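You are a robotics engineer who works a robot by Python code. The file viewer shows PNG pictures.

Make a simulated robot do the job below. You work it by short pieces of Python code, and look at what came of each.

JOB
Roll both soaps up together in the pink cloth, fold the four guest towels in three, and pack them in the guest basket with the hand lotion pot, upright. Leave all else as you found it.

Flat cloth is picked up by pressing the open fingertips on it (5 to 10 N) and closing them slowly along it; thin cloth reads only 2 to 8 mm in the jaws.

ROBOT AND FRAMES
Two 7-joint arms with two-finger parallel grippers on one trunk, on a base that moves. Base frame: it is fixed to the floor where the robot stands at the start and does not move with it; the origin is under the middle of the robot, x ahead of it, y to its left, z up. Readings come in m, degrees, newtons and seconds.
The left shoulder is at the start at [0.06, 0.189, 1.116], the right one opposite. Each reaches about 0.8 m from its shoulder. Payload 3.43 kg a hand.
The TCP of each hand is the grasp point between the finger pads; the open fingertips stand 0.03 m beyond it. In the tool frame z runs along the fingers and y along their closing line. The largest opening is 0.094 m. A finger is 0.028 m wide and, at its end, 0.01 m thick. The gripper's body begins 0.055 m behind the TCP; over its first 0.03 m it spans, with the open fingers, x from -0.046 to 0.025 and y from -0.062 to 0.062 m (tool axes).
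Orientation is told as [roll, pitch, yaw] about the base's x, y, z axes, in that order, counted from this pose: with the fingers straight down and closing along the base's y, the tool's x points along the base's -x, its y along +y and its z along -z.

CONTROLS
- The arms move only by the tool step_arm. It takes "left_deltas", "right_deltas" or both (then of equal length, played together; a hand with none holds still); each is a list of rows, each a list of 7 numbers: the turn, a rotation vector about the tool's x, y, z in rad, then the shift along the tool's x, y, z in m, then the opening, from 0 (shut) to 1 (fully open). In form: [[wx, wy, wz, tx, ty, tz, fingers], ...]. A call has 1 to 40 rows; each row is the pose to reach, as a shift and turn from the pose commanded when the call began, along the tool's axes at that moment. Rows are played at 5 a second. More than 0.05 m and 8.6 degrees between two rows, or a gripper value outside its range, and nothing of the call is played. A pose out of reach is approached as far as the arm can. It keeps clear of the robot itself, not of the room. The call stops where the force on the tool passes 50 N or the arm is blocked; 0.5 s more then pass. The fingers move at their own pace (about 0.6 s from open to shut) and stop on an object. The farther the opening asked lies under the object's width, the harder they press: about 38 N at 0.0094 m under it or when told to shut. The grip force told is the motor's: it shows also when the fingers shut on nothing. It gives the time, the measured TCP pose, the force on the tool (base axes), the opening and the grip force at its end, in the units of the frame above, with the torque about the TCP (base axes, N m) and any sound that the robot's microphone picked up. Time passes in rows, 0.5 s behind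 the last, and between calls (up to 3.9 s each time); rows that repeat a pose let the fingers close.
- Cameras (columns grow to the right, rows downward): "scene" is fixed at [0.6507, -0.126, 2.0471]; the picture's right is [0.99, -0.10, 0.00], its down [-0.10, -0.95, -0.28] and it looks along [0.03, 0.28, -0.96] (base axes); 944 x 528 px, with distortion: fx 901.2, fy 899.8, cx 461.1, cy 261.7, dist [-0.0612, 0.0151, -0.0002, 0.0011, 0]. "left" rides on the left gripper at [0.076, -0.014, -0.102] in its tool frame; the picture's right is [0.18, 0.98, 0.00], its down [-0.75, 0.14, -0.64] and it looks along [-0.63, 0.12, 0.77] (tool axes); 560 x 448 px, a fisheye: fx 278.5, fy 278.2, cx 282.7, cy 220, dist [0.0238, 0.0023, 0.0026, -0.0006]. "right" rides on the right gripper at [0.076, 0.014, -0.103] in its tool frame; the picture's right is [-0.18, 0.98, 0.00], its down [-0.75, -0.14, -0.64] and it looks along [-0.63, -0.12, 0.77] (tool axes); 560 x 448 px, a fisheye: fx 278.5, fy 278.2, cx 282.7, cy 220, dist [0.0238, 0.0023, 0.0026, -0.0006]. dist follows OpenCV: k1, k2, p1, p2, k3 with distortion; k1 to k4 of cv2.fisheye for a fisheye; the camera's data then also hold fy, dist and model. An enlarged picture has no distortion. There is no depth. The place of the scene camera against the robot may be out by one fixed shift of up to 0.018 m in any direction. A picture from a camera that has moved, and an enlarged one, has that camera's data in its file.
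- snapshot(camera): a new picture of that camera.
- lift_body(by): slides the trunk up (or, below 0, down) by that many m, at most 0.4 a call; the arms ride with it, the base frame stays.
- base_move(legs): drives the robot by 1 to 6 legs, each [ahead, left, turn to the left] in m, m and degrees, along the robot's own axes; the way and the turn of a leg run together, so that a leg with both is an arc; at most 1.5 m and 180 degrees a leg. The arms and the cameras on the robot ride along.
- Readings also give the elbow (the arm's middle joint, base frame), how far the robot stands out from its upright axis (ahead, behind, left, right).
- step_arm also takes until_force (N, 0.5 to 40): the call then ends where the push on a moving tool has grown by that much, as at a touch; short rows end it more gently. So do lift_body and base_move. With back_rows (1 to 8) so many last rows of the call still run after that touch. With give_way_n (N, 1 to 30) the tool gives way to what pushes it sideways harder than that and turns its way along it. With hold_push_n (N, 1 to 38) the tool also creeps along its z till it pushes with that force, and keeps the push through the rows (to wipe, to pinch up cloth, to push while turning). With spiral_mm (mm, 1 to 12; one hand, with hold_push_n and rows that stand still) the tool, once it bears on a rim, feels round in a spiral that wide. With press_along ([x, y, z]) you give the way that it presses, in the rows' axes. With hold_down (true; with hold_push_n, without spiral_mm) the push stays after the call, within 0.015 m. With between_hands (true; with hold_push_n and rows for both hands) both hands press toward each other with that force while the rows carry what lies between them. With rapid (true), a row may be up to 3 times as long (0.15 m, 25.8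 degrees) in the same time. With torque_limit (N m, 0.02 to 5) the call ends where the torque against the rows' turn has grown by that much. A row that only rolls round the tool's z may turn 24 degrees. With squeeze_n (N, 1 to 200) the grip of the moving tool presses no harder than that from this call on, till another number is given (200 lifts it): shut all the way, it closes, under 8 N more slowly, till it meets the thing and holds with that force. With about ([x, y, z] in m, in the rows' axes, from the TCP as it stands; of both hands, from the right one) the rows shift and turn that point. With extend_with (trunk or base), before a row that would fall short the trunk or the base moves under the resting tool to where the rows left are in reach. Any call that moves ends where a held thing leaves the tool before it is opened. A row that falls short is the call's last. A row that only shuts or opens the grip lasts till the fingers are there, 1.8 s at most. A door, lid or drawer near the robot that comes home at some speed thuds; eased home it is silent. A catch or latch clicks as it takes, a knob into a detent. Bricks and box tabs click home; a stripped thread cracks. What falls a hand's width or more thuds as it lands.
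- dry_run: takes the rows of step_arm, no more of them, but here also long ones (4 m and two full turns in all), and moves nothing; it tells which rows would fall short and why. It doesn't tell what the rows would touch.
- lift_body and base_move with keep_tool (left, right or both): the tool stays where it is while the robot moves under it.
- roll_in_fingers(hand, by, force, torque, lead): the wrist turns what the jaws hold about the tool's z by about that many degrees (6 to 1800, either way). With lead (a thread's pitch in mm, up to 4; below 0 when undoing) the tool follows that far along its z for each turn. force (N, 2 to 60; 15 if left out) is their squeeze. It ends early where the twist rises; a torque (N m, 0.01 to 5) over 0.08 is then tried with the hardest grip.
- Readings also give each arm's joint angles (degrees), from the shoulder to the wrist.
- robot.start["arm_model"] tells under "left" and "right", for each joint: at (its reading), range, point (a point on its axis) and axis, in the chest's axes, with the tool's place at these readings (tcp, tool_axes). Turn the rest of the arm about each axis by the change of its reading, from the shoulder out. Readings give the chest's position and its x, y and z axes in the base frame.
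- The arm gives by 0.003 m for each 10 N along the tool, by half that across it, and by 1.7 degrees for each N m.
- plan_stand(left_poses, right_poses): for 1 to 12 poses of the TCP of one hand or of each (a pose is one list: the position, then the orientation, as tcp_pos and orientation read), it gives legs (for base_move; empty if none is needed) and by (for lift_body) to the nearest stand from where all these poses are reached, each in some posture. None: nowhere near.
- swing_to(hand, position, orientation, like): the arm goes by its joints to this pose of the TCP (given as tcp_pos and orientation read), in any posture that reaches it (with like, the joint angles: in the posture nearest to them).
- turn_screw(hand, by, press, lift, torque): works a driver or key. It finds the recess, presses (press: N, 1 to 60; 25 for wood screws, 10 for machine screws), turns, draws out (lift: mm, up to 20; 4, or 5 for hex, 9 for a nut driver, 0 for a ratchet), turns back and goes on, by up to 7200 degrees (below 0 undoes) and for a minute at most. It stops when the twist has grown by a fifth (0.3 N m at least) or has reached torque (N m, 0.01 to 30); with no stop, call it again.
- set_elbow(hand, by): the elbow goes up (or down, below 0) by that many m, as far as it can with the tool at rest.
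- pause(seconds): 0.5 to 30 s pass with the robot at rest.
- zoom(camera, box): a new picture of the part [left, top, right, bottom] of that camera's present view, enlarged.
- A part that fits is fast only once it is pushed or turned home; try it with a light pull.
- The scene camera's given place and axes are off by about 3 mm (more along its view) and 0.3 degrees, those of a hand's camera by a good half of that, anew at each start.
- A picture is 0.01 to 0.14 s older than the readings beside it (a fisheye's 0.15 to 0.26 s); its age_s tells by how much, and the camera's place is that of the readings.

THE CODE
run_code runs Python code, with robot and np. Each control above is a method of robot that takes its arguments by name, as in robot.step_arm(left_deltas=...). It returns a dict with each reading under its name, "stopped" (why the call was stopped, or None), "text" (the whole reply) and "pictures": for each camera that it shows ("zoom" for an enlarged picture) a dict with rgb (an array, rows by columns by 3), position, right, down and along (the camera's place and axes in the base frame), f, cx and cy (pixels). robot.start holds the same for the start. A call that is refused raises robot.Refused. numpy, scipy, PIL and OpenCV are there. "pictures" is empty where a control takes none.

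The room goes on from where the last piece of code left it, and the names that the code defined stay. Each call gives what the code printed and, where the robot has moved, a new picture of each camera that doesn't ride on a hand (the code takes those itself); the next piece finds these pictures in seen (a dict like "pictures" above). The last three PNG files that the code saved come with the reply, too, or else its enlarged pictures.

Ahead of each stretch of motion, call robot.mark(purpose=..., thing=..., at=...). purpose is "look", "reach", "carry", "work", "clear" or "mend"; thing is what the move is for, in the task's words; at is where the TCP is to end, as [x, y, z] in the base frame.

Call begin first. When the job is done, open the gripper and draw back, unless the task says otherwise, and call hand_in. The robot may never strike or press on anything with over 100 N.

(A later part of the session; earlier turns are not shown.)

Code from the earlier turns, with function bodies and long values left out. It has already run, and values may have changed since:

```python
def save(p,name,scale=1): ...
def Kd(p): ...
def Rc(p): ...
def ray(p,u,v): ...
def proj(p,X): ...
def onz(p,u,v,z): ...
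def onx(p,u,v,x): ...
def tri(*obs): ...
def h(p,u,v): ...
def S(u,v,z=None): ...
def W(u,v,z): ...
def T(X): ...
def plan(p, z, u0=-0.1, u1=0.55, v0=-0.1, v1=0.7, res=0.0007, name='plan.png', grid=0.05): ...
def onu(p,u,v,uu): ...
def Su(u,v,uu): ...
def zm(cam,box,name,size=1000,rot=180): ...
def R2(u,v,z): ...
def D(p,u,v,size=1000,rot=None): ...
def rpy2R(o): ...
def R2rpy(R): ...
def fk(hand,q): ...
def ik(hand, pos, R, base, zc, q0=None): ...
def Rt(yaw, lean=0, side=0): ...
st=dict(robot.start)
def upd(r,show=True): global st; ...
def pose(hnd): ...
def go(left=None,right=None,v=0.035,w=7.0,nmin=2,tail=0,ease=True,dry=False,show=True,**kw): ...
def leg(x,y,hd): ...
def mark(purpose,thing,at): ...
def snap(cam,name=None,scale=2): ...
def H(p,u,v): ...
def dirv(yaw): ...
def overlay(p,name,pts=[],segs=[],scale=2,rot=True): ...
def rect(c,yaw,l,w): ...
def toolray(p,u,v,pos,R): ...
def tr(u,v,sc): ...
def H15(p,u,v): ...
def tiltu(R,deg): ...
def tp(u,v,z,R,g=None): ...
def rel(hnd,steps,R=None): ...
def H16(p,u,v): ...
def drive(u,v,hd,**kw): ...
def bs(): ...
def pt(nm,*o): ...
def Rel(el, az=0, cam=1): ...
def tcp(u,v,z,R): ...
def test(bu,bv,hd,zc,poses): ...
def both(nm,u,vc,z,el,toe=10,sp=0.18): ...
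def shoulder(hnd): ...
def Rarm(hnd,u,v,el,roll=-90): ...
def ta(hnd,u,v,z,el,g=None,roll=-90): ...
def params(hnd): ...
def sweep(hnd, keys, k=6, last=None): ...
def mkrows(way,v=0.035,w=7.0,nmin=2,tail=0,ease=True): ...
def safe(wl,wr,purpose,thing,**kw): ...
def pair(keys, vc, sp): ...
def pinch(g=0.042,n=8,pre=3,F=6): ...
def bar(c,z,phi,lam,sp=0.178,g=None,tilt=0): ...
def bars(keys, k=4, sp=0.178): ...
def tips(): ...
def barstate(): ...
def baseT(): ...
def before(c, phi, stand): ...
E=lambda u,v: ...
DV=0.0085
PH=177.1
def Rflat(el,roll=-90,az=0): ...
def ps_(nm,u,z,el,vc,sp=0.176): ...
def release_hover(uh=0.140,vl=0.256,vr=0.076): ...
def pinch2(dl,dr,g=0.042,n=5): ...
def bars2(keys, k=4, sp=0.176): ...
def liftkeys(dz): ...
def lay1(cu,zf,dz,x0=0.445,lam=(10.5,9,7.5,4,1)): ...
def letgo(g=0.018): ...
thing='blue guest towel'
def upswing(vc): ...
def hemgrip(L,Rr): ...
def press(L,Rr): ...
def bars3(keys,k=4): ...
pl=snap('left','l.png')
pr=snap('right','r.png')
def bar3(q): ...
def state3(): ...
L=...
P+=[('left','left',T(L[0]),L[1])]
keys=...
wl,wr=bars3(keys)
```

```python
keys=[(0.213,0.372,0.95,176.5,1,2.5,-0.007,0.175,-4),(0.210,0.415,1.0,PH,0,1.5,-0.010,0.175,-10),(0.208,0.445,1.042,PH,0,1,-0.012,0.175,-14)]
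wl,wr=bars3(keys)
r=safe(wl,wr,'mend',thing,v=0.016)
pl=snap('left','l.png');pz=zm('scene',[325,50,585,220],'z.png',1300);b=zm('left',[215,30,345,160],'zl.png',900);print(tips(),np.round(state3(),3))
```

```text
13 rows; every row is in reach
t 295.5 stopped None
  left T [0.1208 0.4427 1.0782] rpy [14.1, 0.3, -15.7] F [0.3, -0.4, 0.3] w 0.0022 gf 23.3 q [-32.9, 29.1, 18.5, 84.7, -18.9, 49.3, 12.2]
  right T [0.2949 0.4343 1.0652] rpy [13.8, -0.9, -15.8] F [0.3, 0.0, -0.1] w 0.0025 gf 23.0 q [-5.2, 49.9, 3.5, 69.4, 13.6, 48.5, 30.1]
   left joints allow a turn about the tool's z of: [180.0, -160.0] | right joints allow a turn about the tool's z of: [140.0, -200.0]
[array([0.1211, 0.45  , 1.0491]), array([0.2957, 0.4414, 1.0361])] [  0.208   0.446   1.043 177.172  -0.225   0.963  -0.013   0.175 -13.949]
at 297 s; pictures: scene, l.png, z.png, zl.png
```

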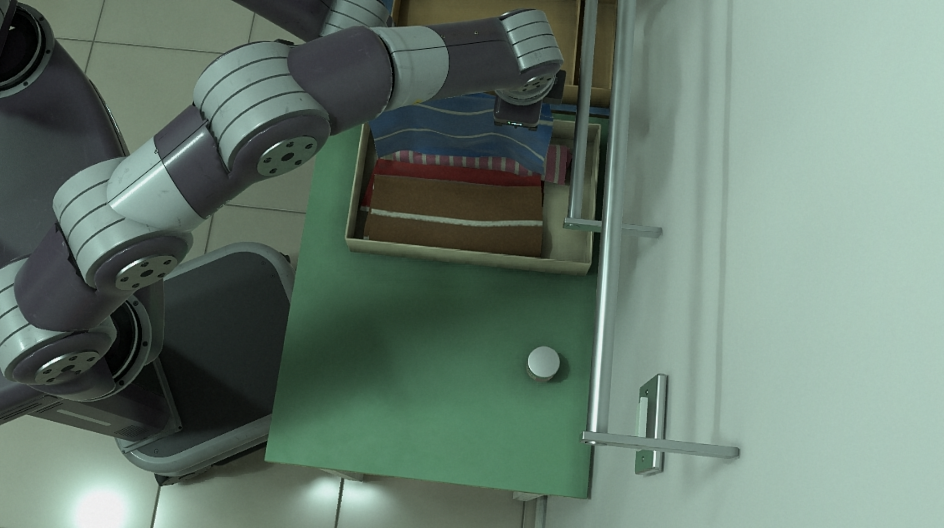

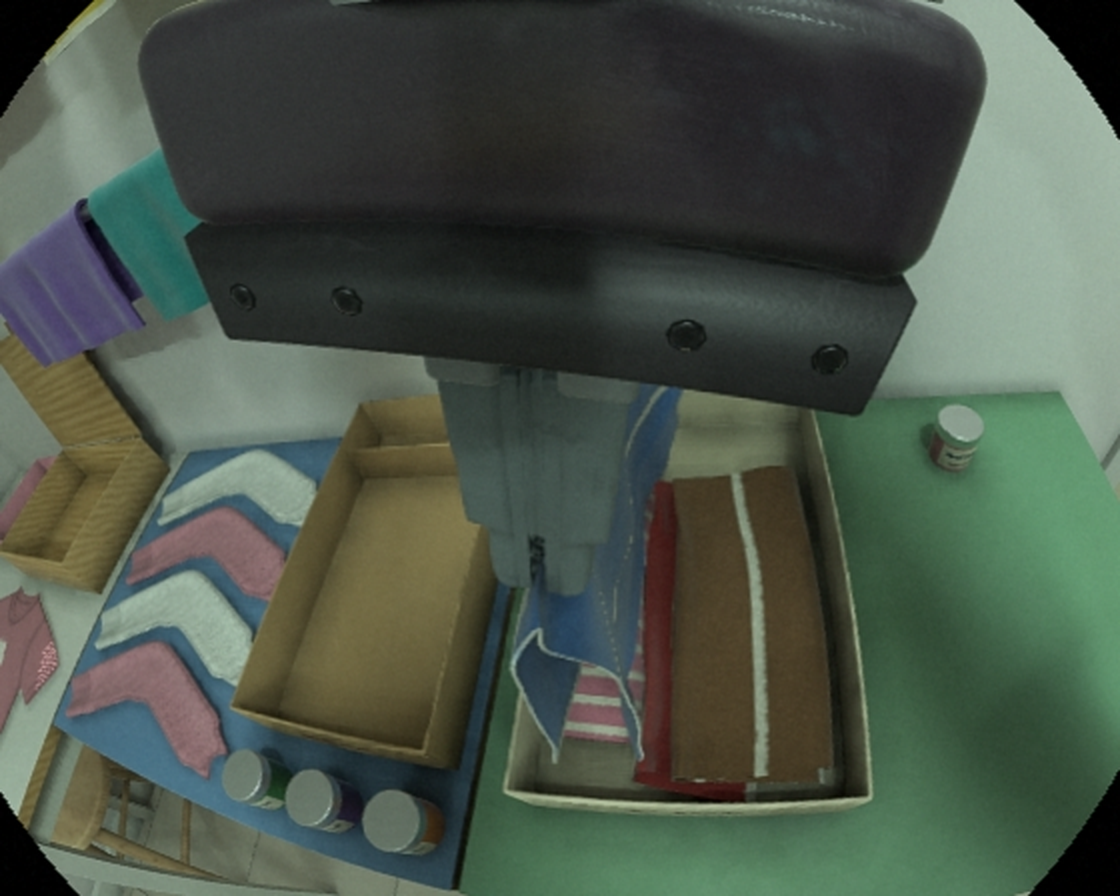

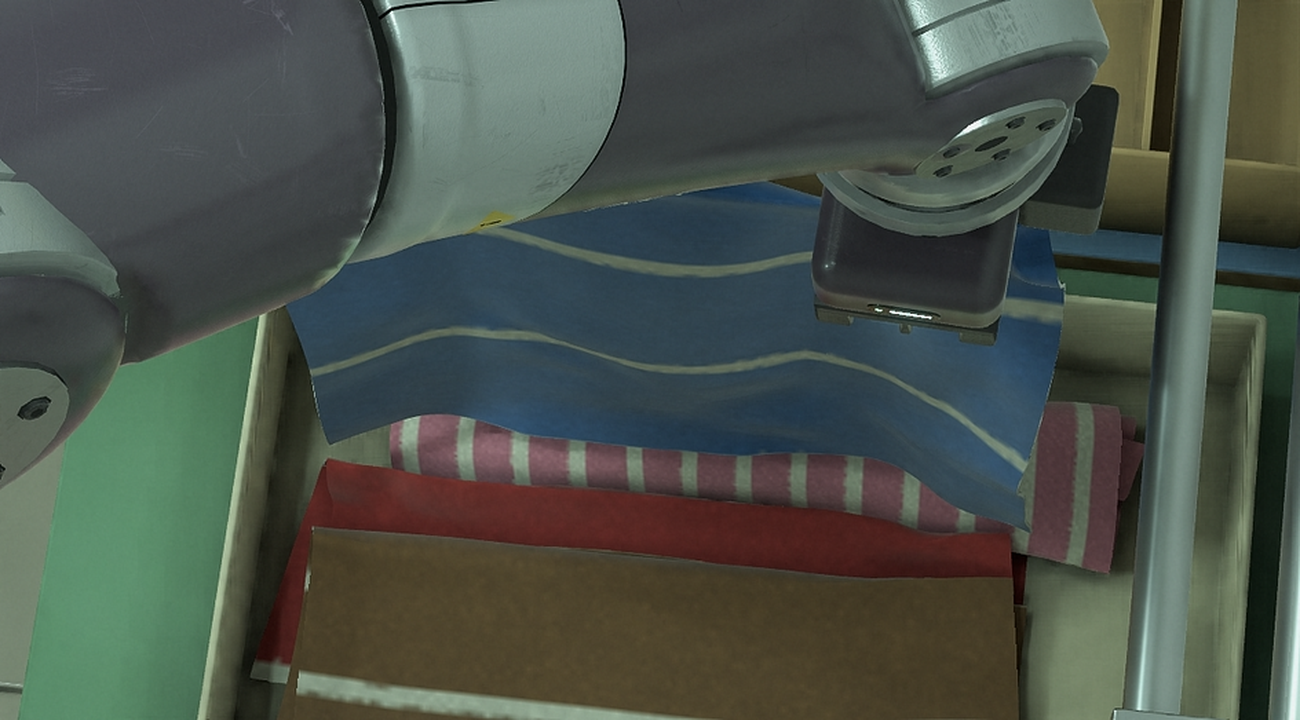

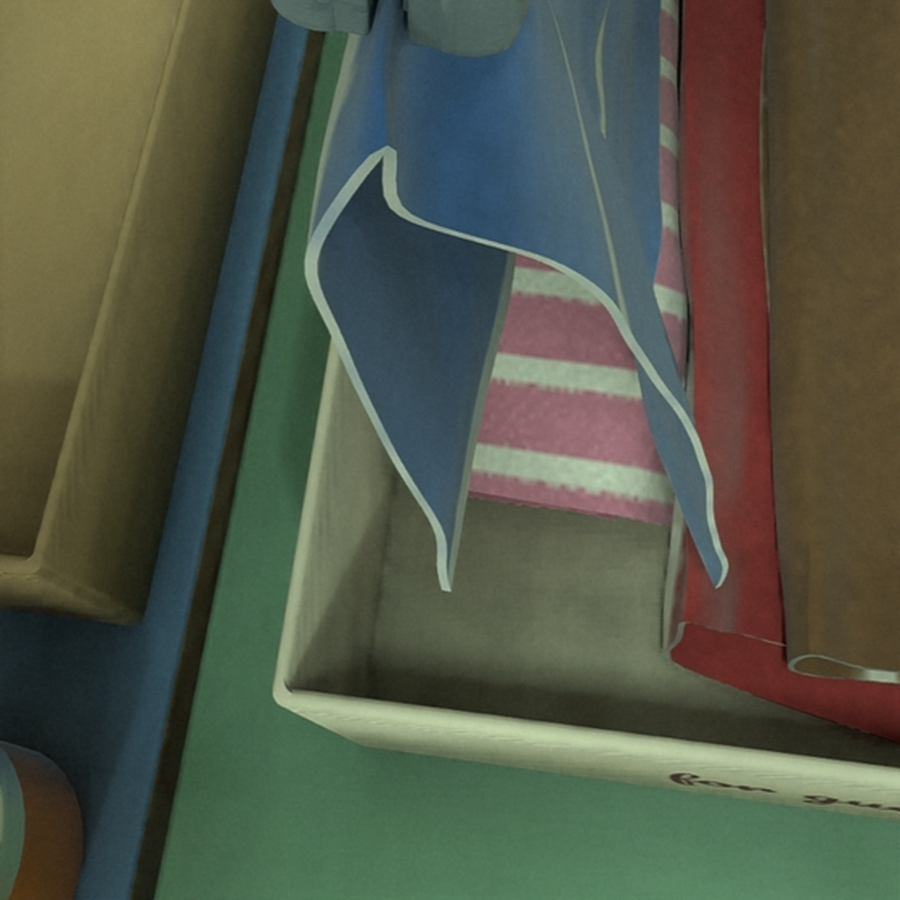

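```python
keys=[(0.207,0.470,1.047,PH,-0.5,4,-0.011,0.1765,-14),(0.206,0.490,1.047,PH,-0.5,6.5,-0.010,0.1775,-13)]
wl,wr=bars3(keys)
r=safe(wl,wr,'mend',thing,v=0.010)
pl=snap('left','l.png');pz=zm('scene',[325,30,585,200],'z.png',1300);b=zm('left',[215,30,345,160],'zl.png',900);print(tips(),np.round(state3(),3))
```

```text
7 rows; every row is in reach
t 299.2 stopped None
  left T [0.1174 0.4883 1.0807] rpy [13.2, 0.7, -15.3] F [1.5, -0.6, 0.2] w 0.0022 gf 23.7 q [-26.6, 28.7, 18.3, 85.0, -17.9, 48.5, 5.6]
  right T [0.2904 0.4784 1.0719] rpy [13.5, -6.3, -17.2] F [-0.6, 0.0, -0.2] w 0.0025 gf 23.1 q [-10.8, 52.0, 2.3, 65.7, 6.9, 46.0, 40.7]
   left joints allow a turn about the tool's z of: [170.0, -160.0] | right joints allow a turn about the tool's z of: [130.0, -210.0]
[array([0.1173, 0.4952, 1.0515]), array([0.2942, 0.4851, 1.0429])] [  0.206   0.49    1.047 176.722  -0.813   6.434  -0.009   0.177 -13.316]
at 300 s; pictures: scene, l.png, z.png, zl.png
```

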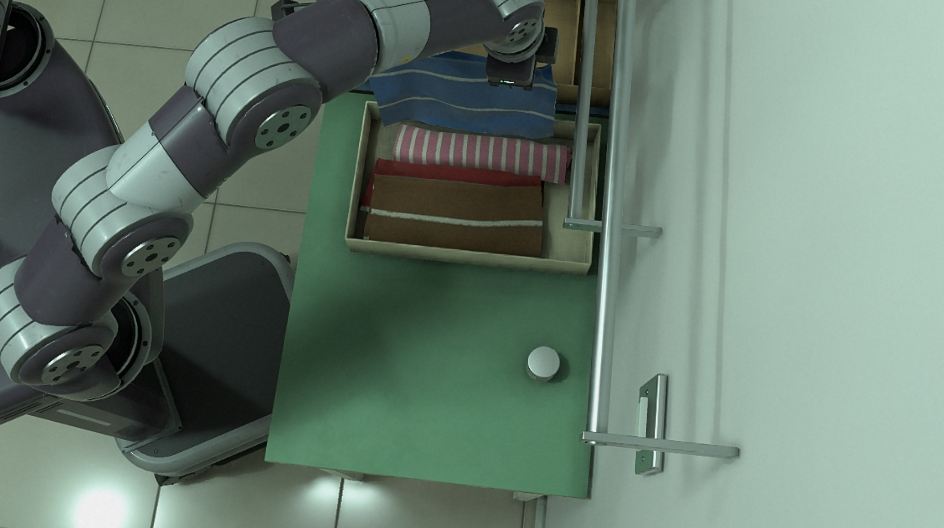

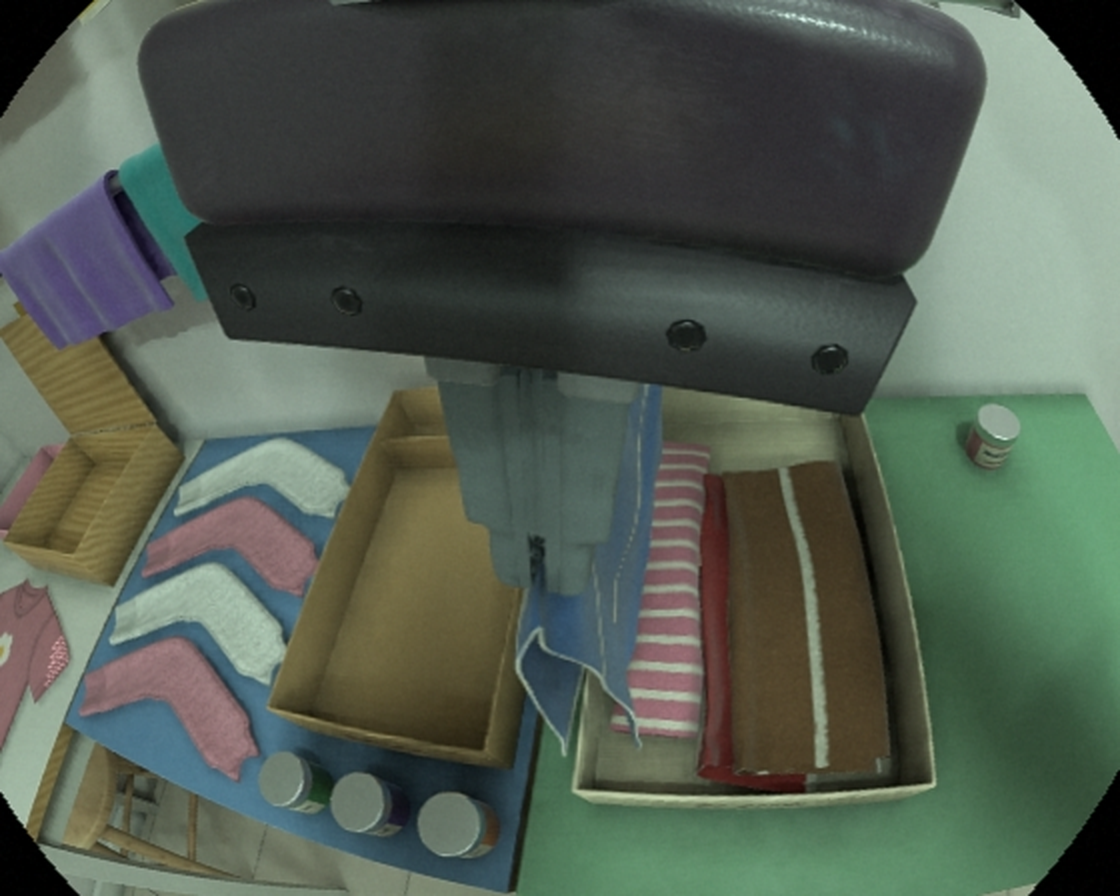

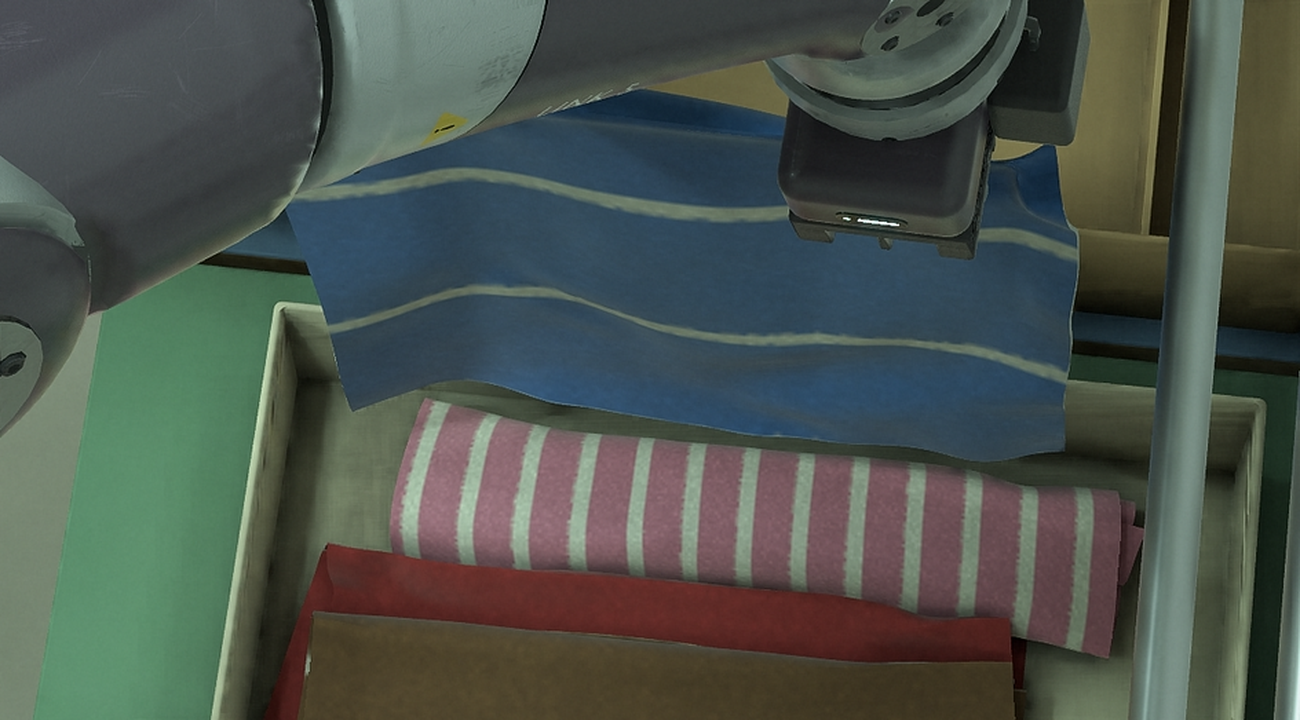

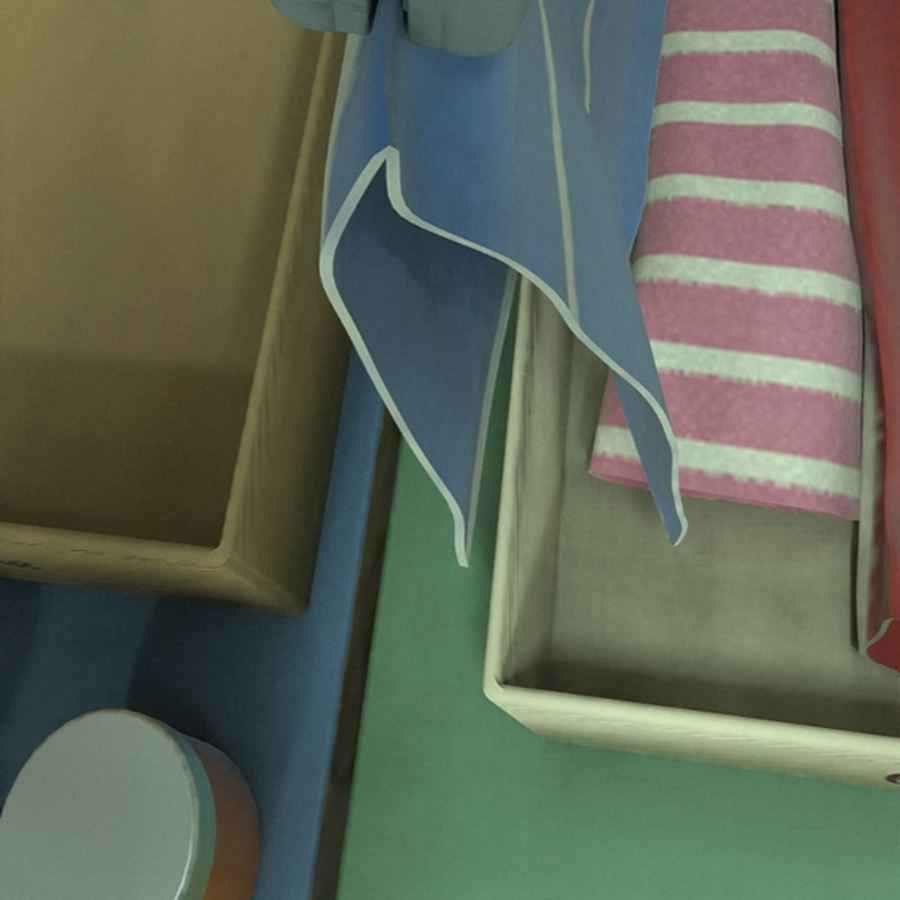

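```python
keys=[(0.204,0.488-DV,1.028,PH,-0.5,6.5,-0.010,0.1775,-12),(0.203,0.462-DV,1.010,PH,-0.5,6.5,-0.010,0.1775,-10),(0.203,0.425-DV,0.999,PH,-0.5,6,-0.010,0.177,-8),(0.204,0.388-DV,0.985,PH,-0.5,6,-0.010,0.177,-7)]
wl,wr=bars3(keys)
r=safe(wl,wr,'work',thing,v=0.010)
pl=snap('left','l.png');pr=snap('right','r.png');a=zm('right',[230,0,410,180],'zr.png',1000);print(tips())
```

```text
15 rows; every row is in reach
t 303.3 stopped None
  left T [0.1158 0.3785 1.0205] rpy [6.8, 0.1, -15.5] F [2.0, -0.3, 0.3] w 0.0022 gf 23.0 q [-37.9, 33.8, 21.7, 84.1, -10.3, 41.6, 12.6]
  right T [0.2895 0.371  1.0094] rpy [6.9, -6.0, -15.8] F [-1.9, 0.3, -0.2] w 0.0025 gf 23.2 q [-3.0, 45.6, 10.7, 79.9, 3.4, 34.8, 33.4]
   left joints allow a turn about the tool's z of: [180.0, -160.0] | right joints allow a turn about the tool's z of: [140.0, -200.0]
[array([0.1159, 0.382 , 0.9907]), array([0.2928, 0.3744, 0.9798])]
at 304 s; pictures: scene, l.png, r.png, zr.png
```

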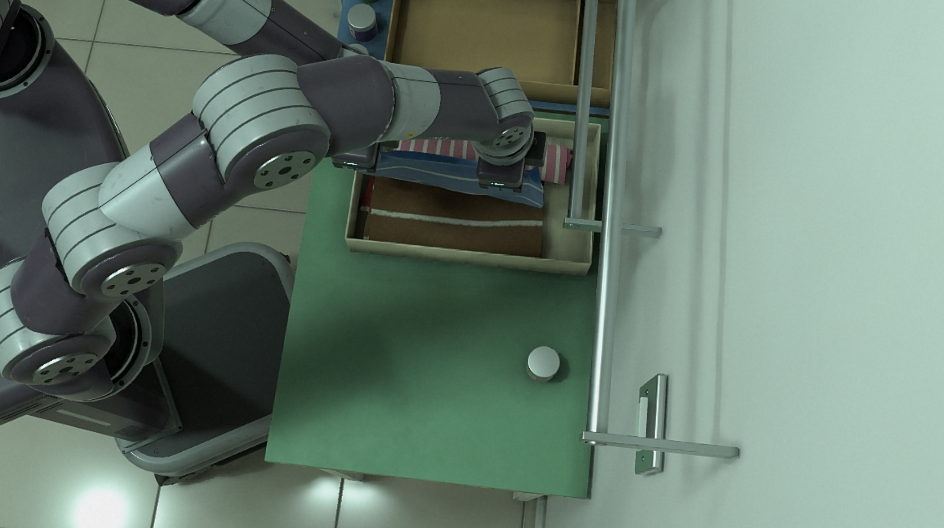

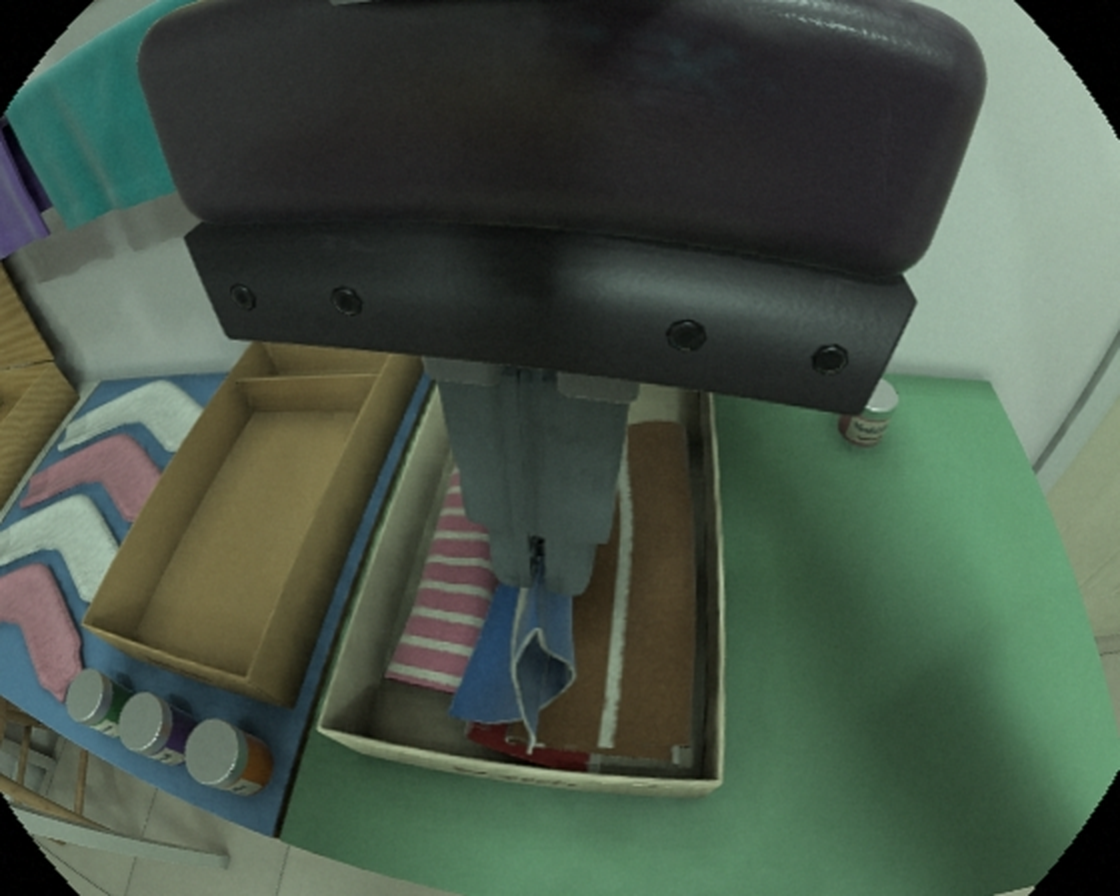

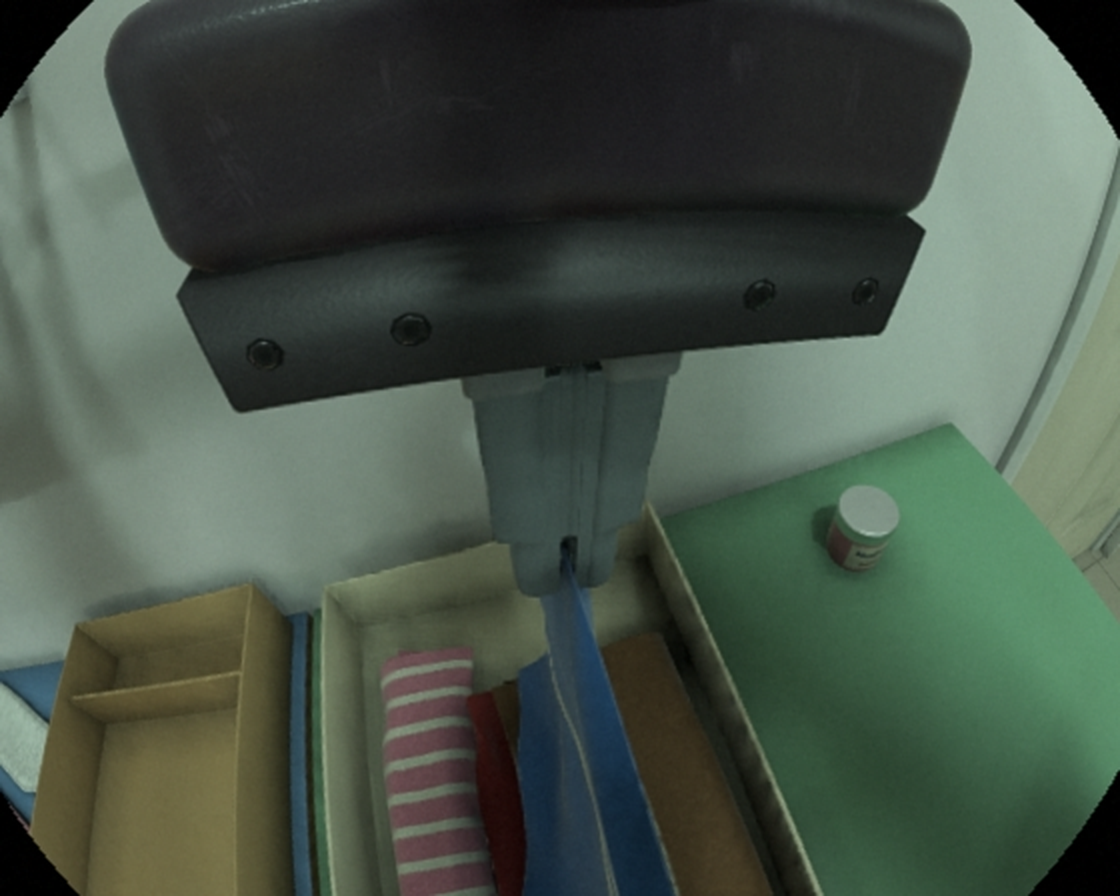

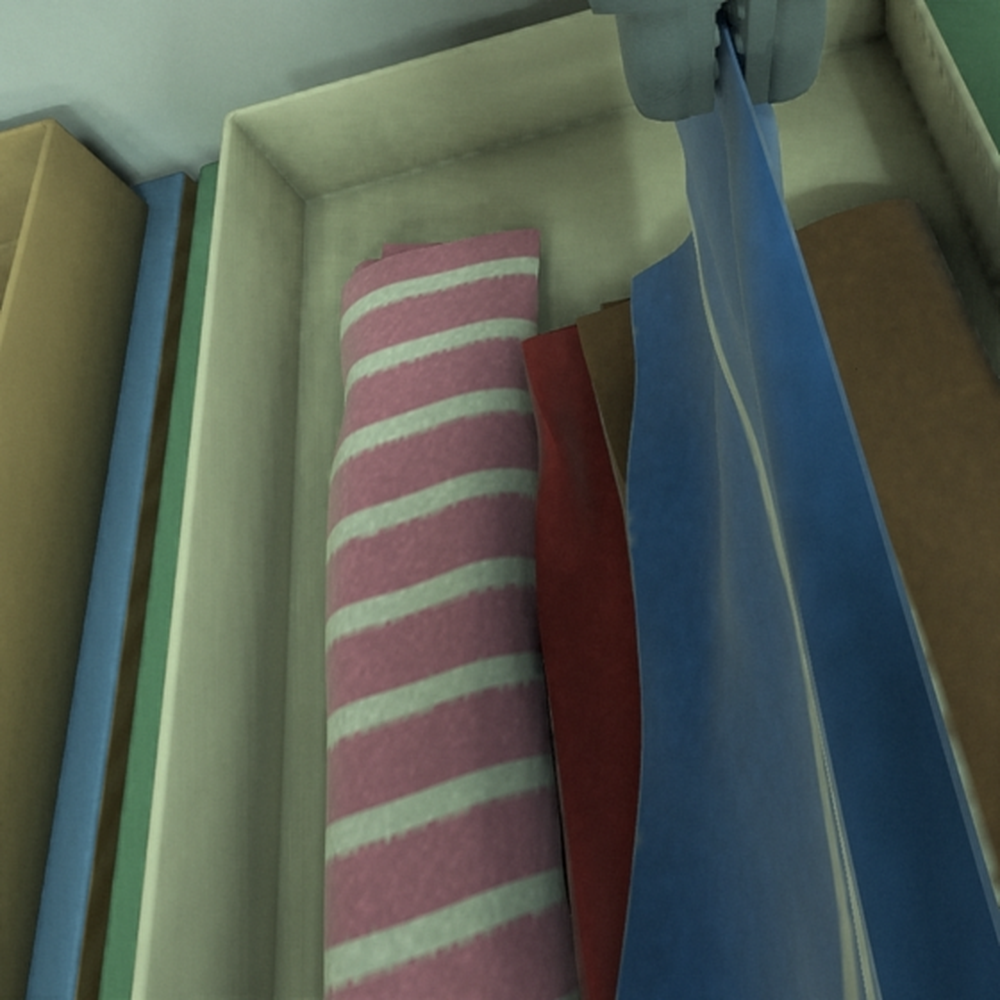

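```python
pz=zm('scene',[345,120,575,250],'z.png',1400);b=zm('left',[255,50,355,170],'zl.png',1000)
print('R',[T(onz(*D(a,*q,1000),0.797))[:2].round(4).tolist() for q in [(632,277),(627,520),(641,750),(620,980),(577,325),(620,490),(523,342)]])
print('L',[T(onz(*H(pl,*q),0.811))[:2].round(4).tolist() for q in [(451,712),(475,650),(497,590),(470,725)]])
```

```text
R [[0.345, 0.4104], [0.2843, 0.4228], [0.2395, 0.4275], [0.2058, 0.4382], [0.3359, 0.4284], [0.2914, 0.4234], [0.3355, 0.4443]]
L [[0.1064, 0.4615], [0.1467, 0.4551], [0.1885, 0.4494], [0.1005, 0.4488]]
at 304 s; pictures: z.png, zl.png
```

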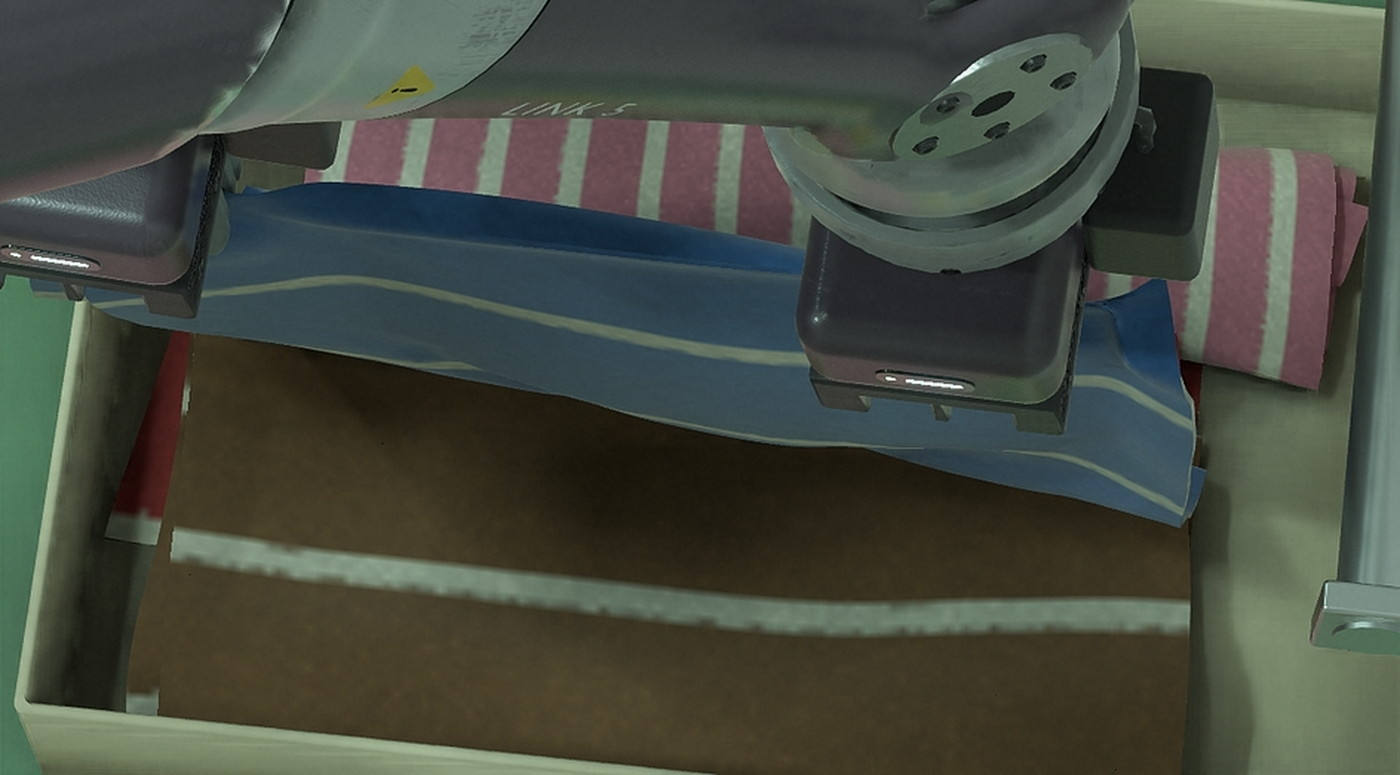

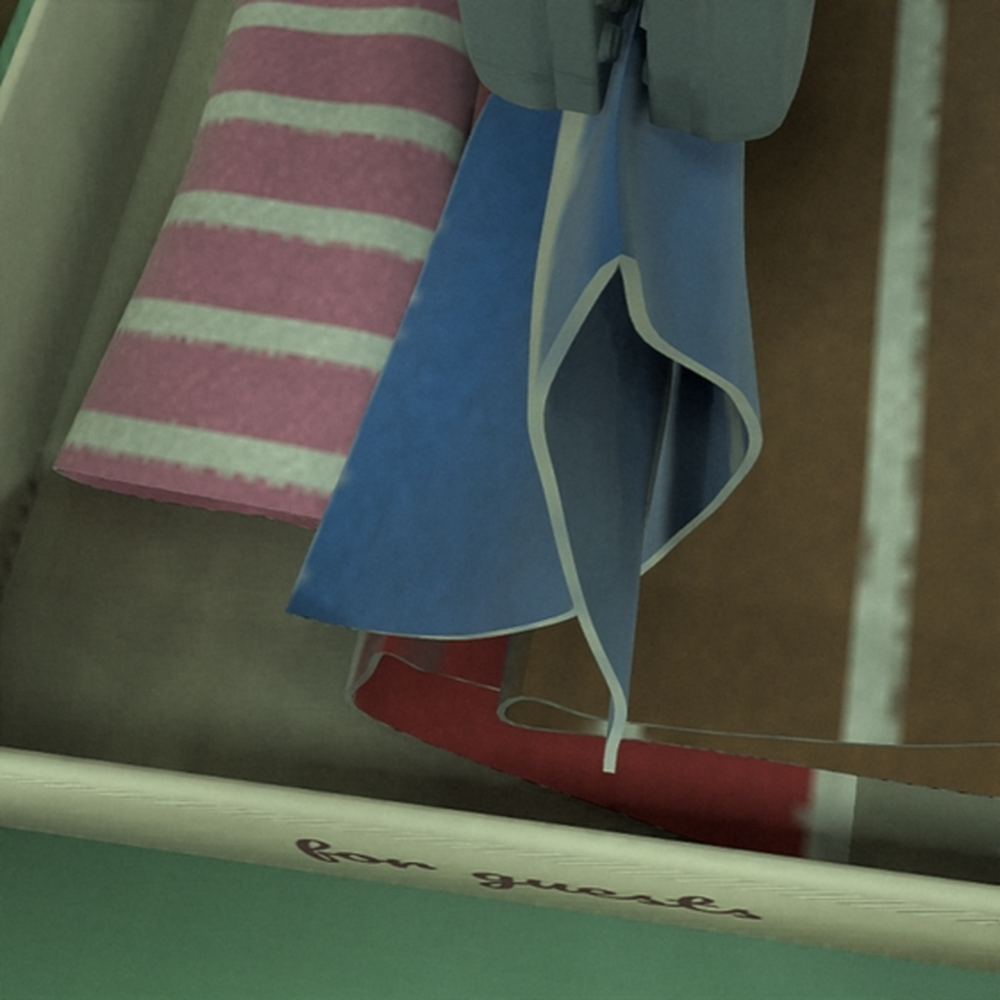

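```python
keys=[(0.205,0.3560,0.977,183.6,-0.5,5,-0.017,0.1765,-6),(0.209,0.3365,0.946,180.5,0,4.5,-0.010,0.176,-3),(0.215,0.330,0.909,176.2,1,4,-0.002,0.175,0)]
wl,wr=bars3(keys)
r=safe(wl,wr,'work',thing,v=0.011)
pl=snap('left','l.png');pr=snap('right','r.png');b=zm('left',[235,45,335,145],'zl.png',1000);print(tips())
```

```text
12 rows; every row is in reach
t 307.5 stopped None
  left T [0.1271 0.3368 0.94  ] rpy [0.1, -0.7, -16.2] F [1.0, 0.1, 0.3] w 0.0022 gf 23.2 q [-39.9, 45.1, 23.9, 77.1, -0.4, 33.1, 6.5]
  right T [0.3002 0.3247 0.9378] rpy [0.1, -4.1, -16.6] F [-1.4, 0.2, 0.0] w 0.0025 gf 23.1 q [0.4, 54.3, 12.7, 75.5, -4.0, 34.0, 36.9]
   left joints allow a turn about the tool's z of: [170.0, -160.0] | right joints allow a turn about the tool's z of: [130.0, -210.0]
[array([0.1274, 0.3368, 0.91  ]), array([0.3023, 0.3246, 0.9079])]
at 308 s; pictures: scene, l.png, r.png, zl.png
```

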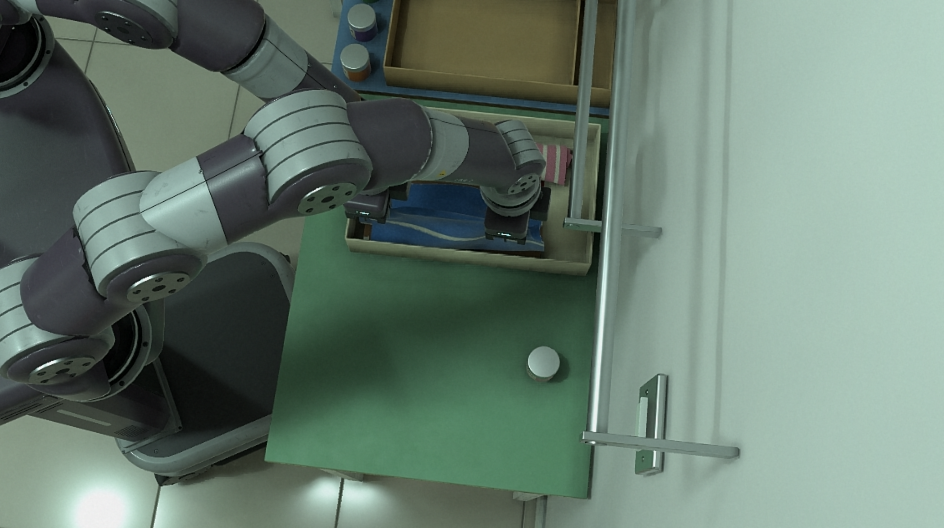

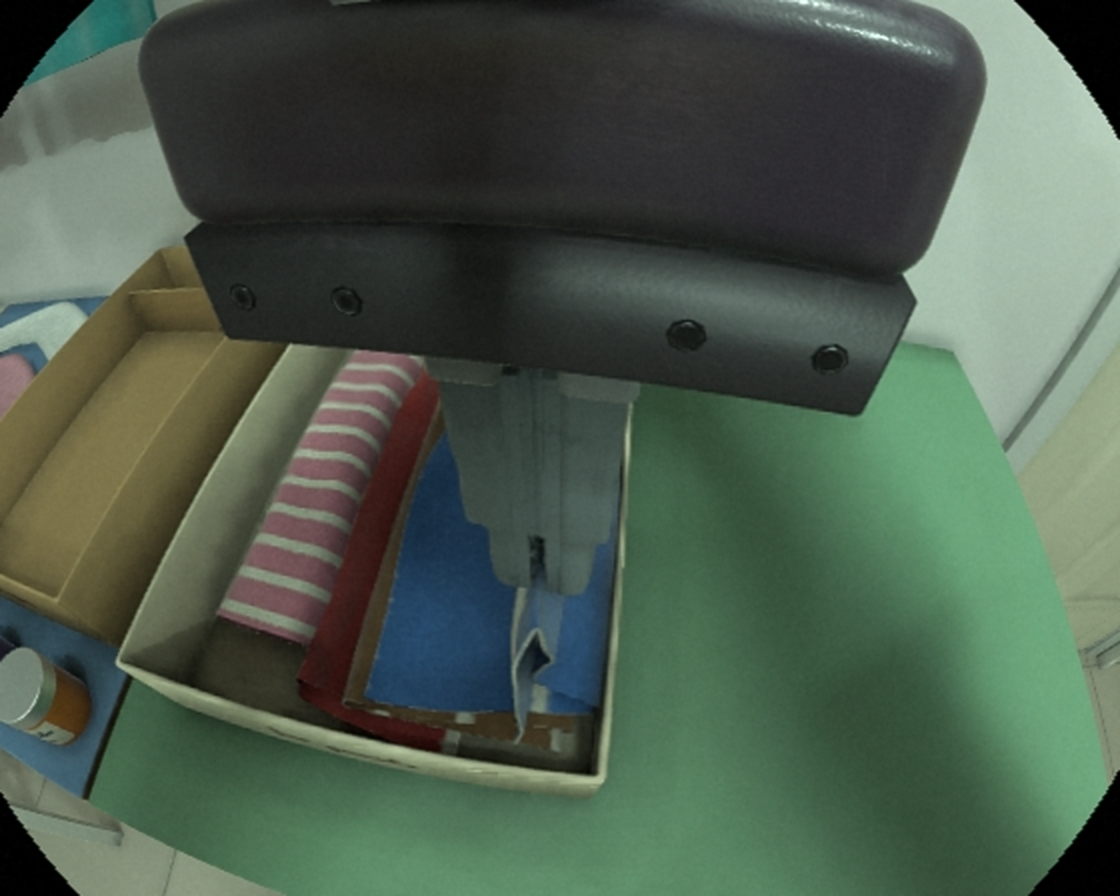

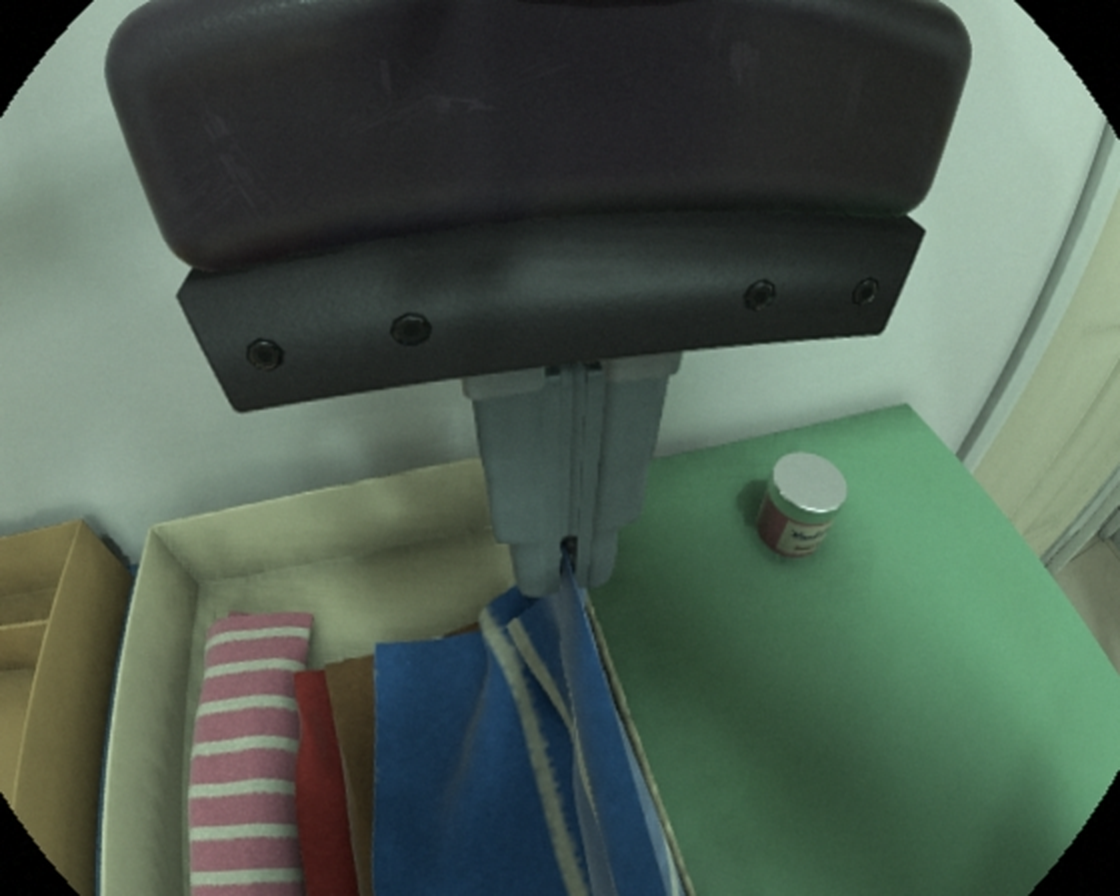

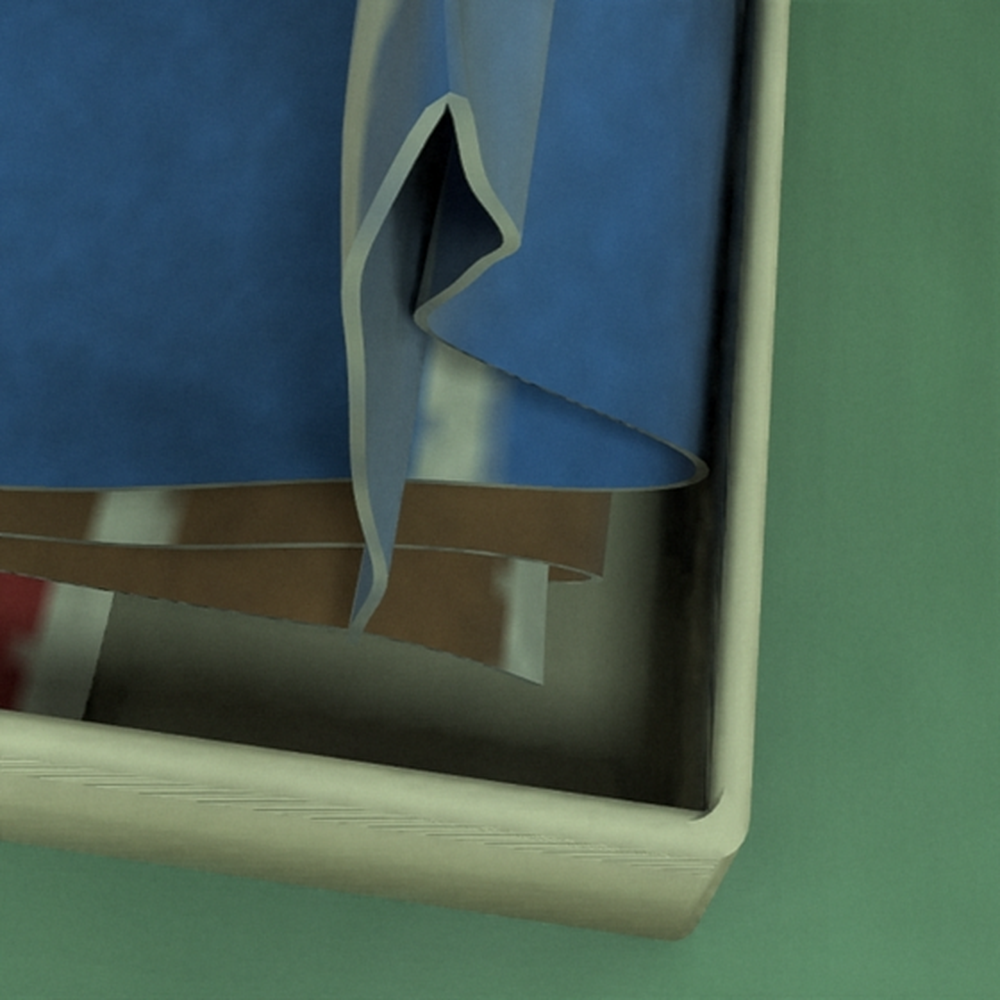

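```python
pz=zm('scene',[470,190,580,280],'z.png',1100);a=zm('right',[230,50,390,170],'zr.png',1100);pz2=zm('scene',[345,150,575,280],'z2.png',1400)
print('R',[T(onz(*H(pr,*q),0.796))[:2].round(4).tolist() for q in [(377,644),(373,880),(482,632),(482,612),(510,625),(570,880)]])
print('L',[T(onz(*H(pl,*q),0.799))[:2].round(4).tolist() for q in [(365,697),(415,490),(540,712),(598,708)]])
```

```text
R [[0.3434, 0.4021], [0.2352, 0.4169], [0.339, 0.3512], [0.3497, 0.3492], [0.3396, 0.3375], [0.2207, 0.3405]]
L [[0.1018, 0.4186], [0.2192, 0.4254], [0.1085, 0.3403], [0.1132, 0.3156]]
at 308 s; pictures: z.png, zr.png, z2.png
```

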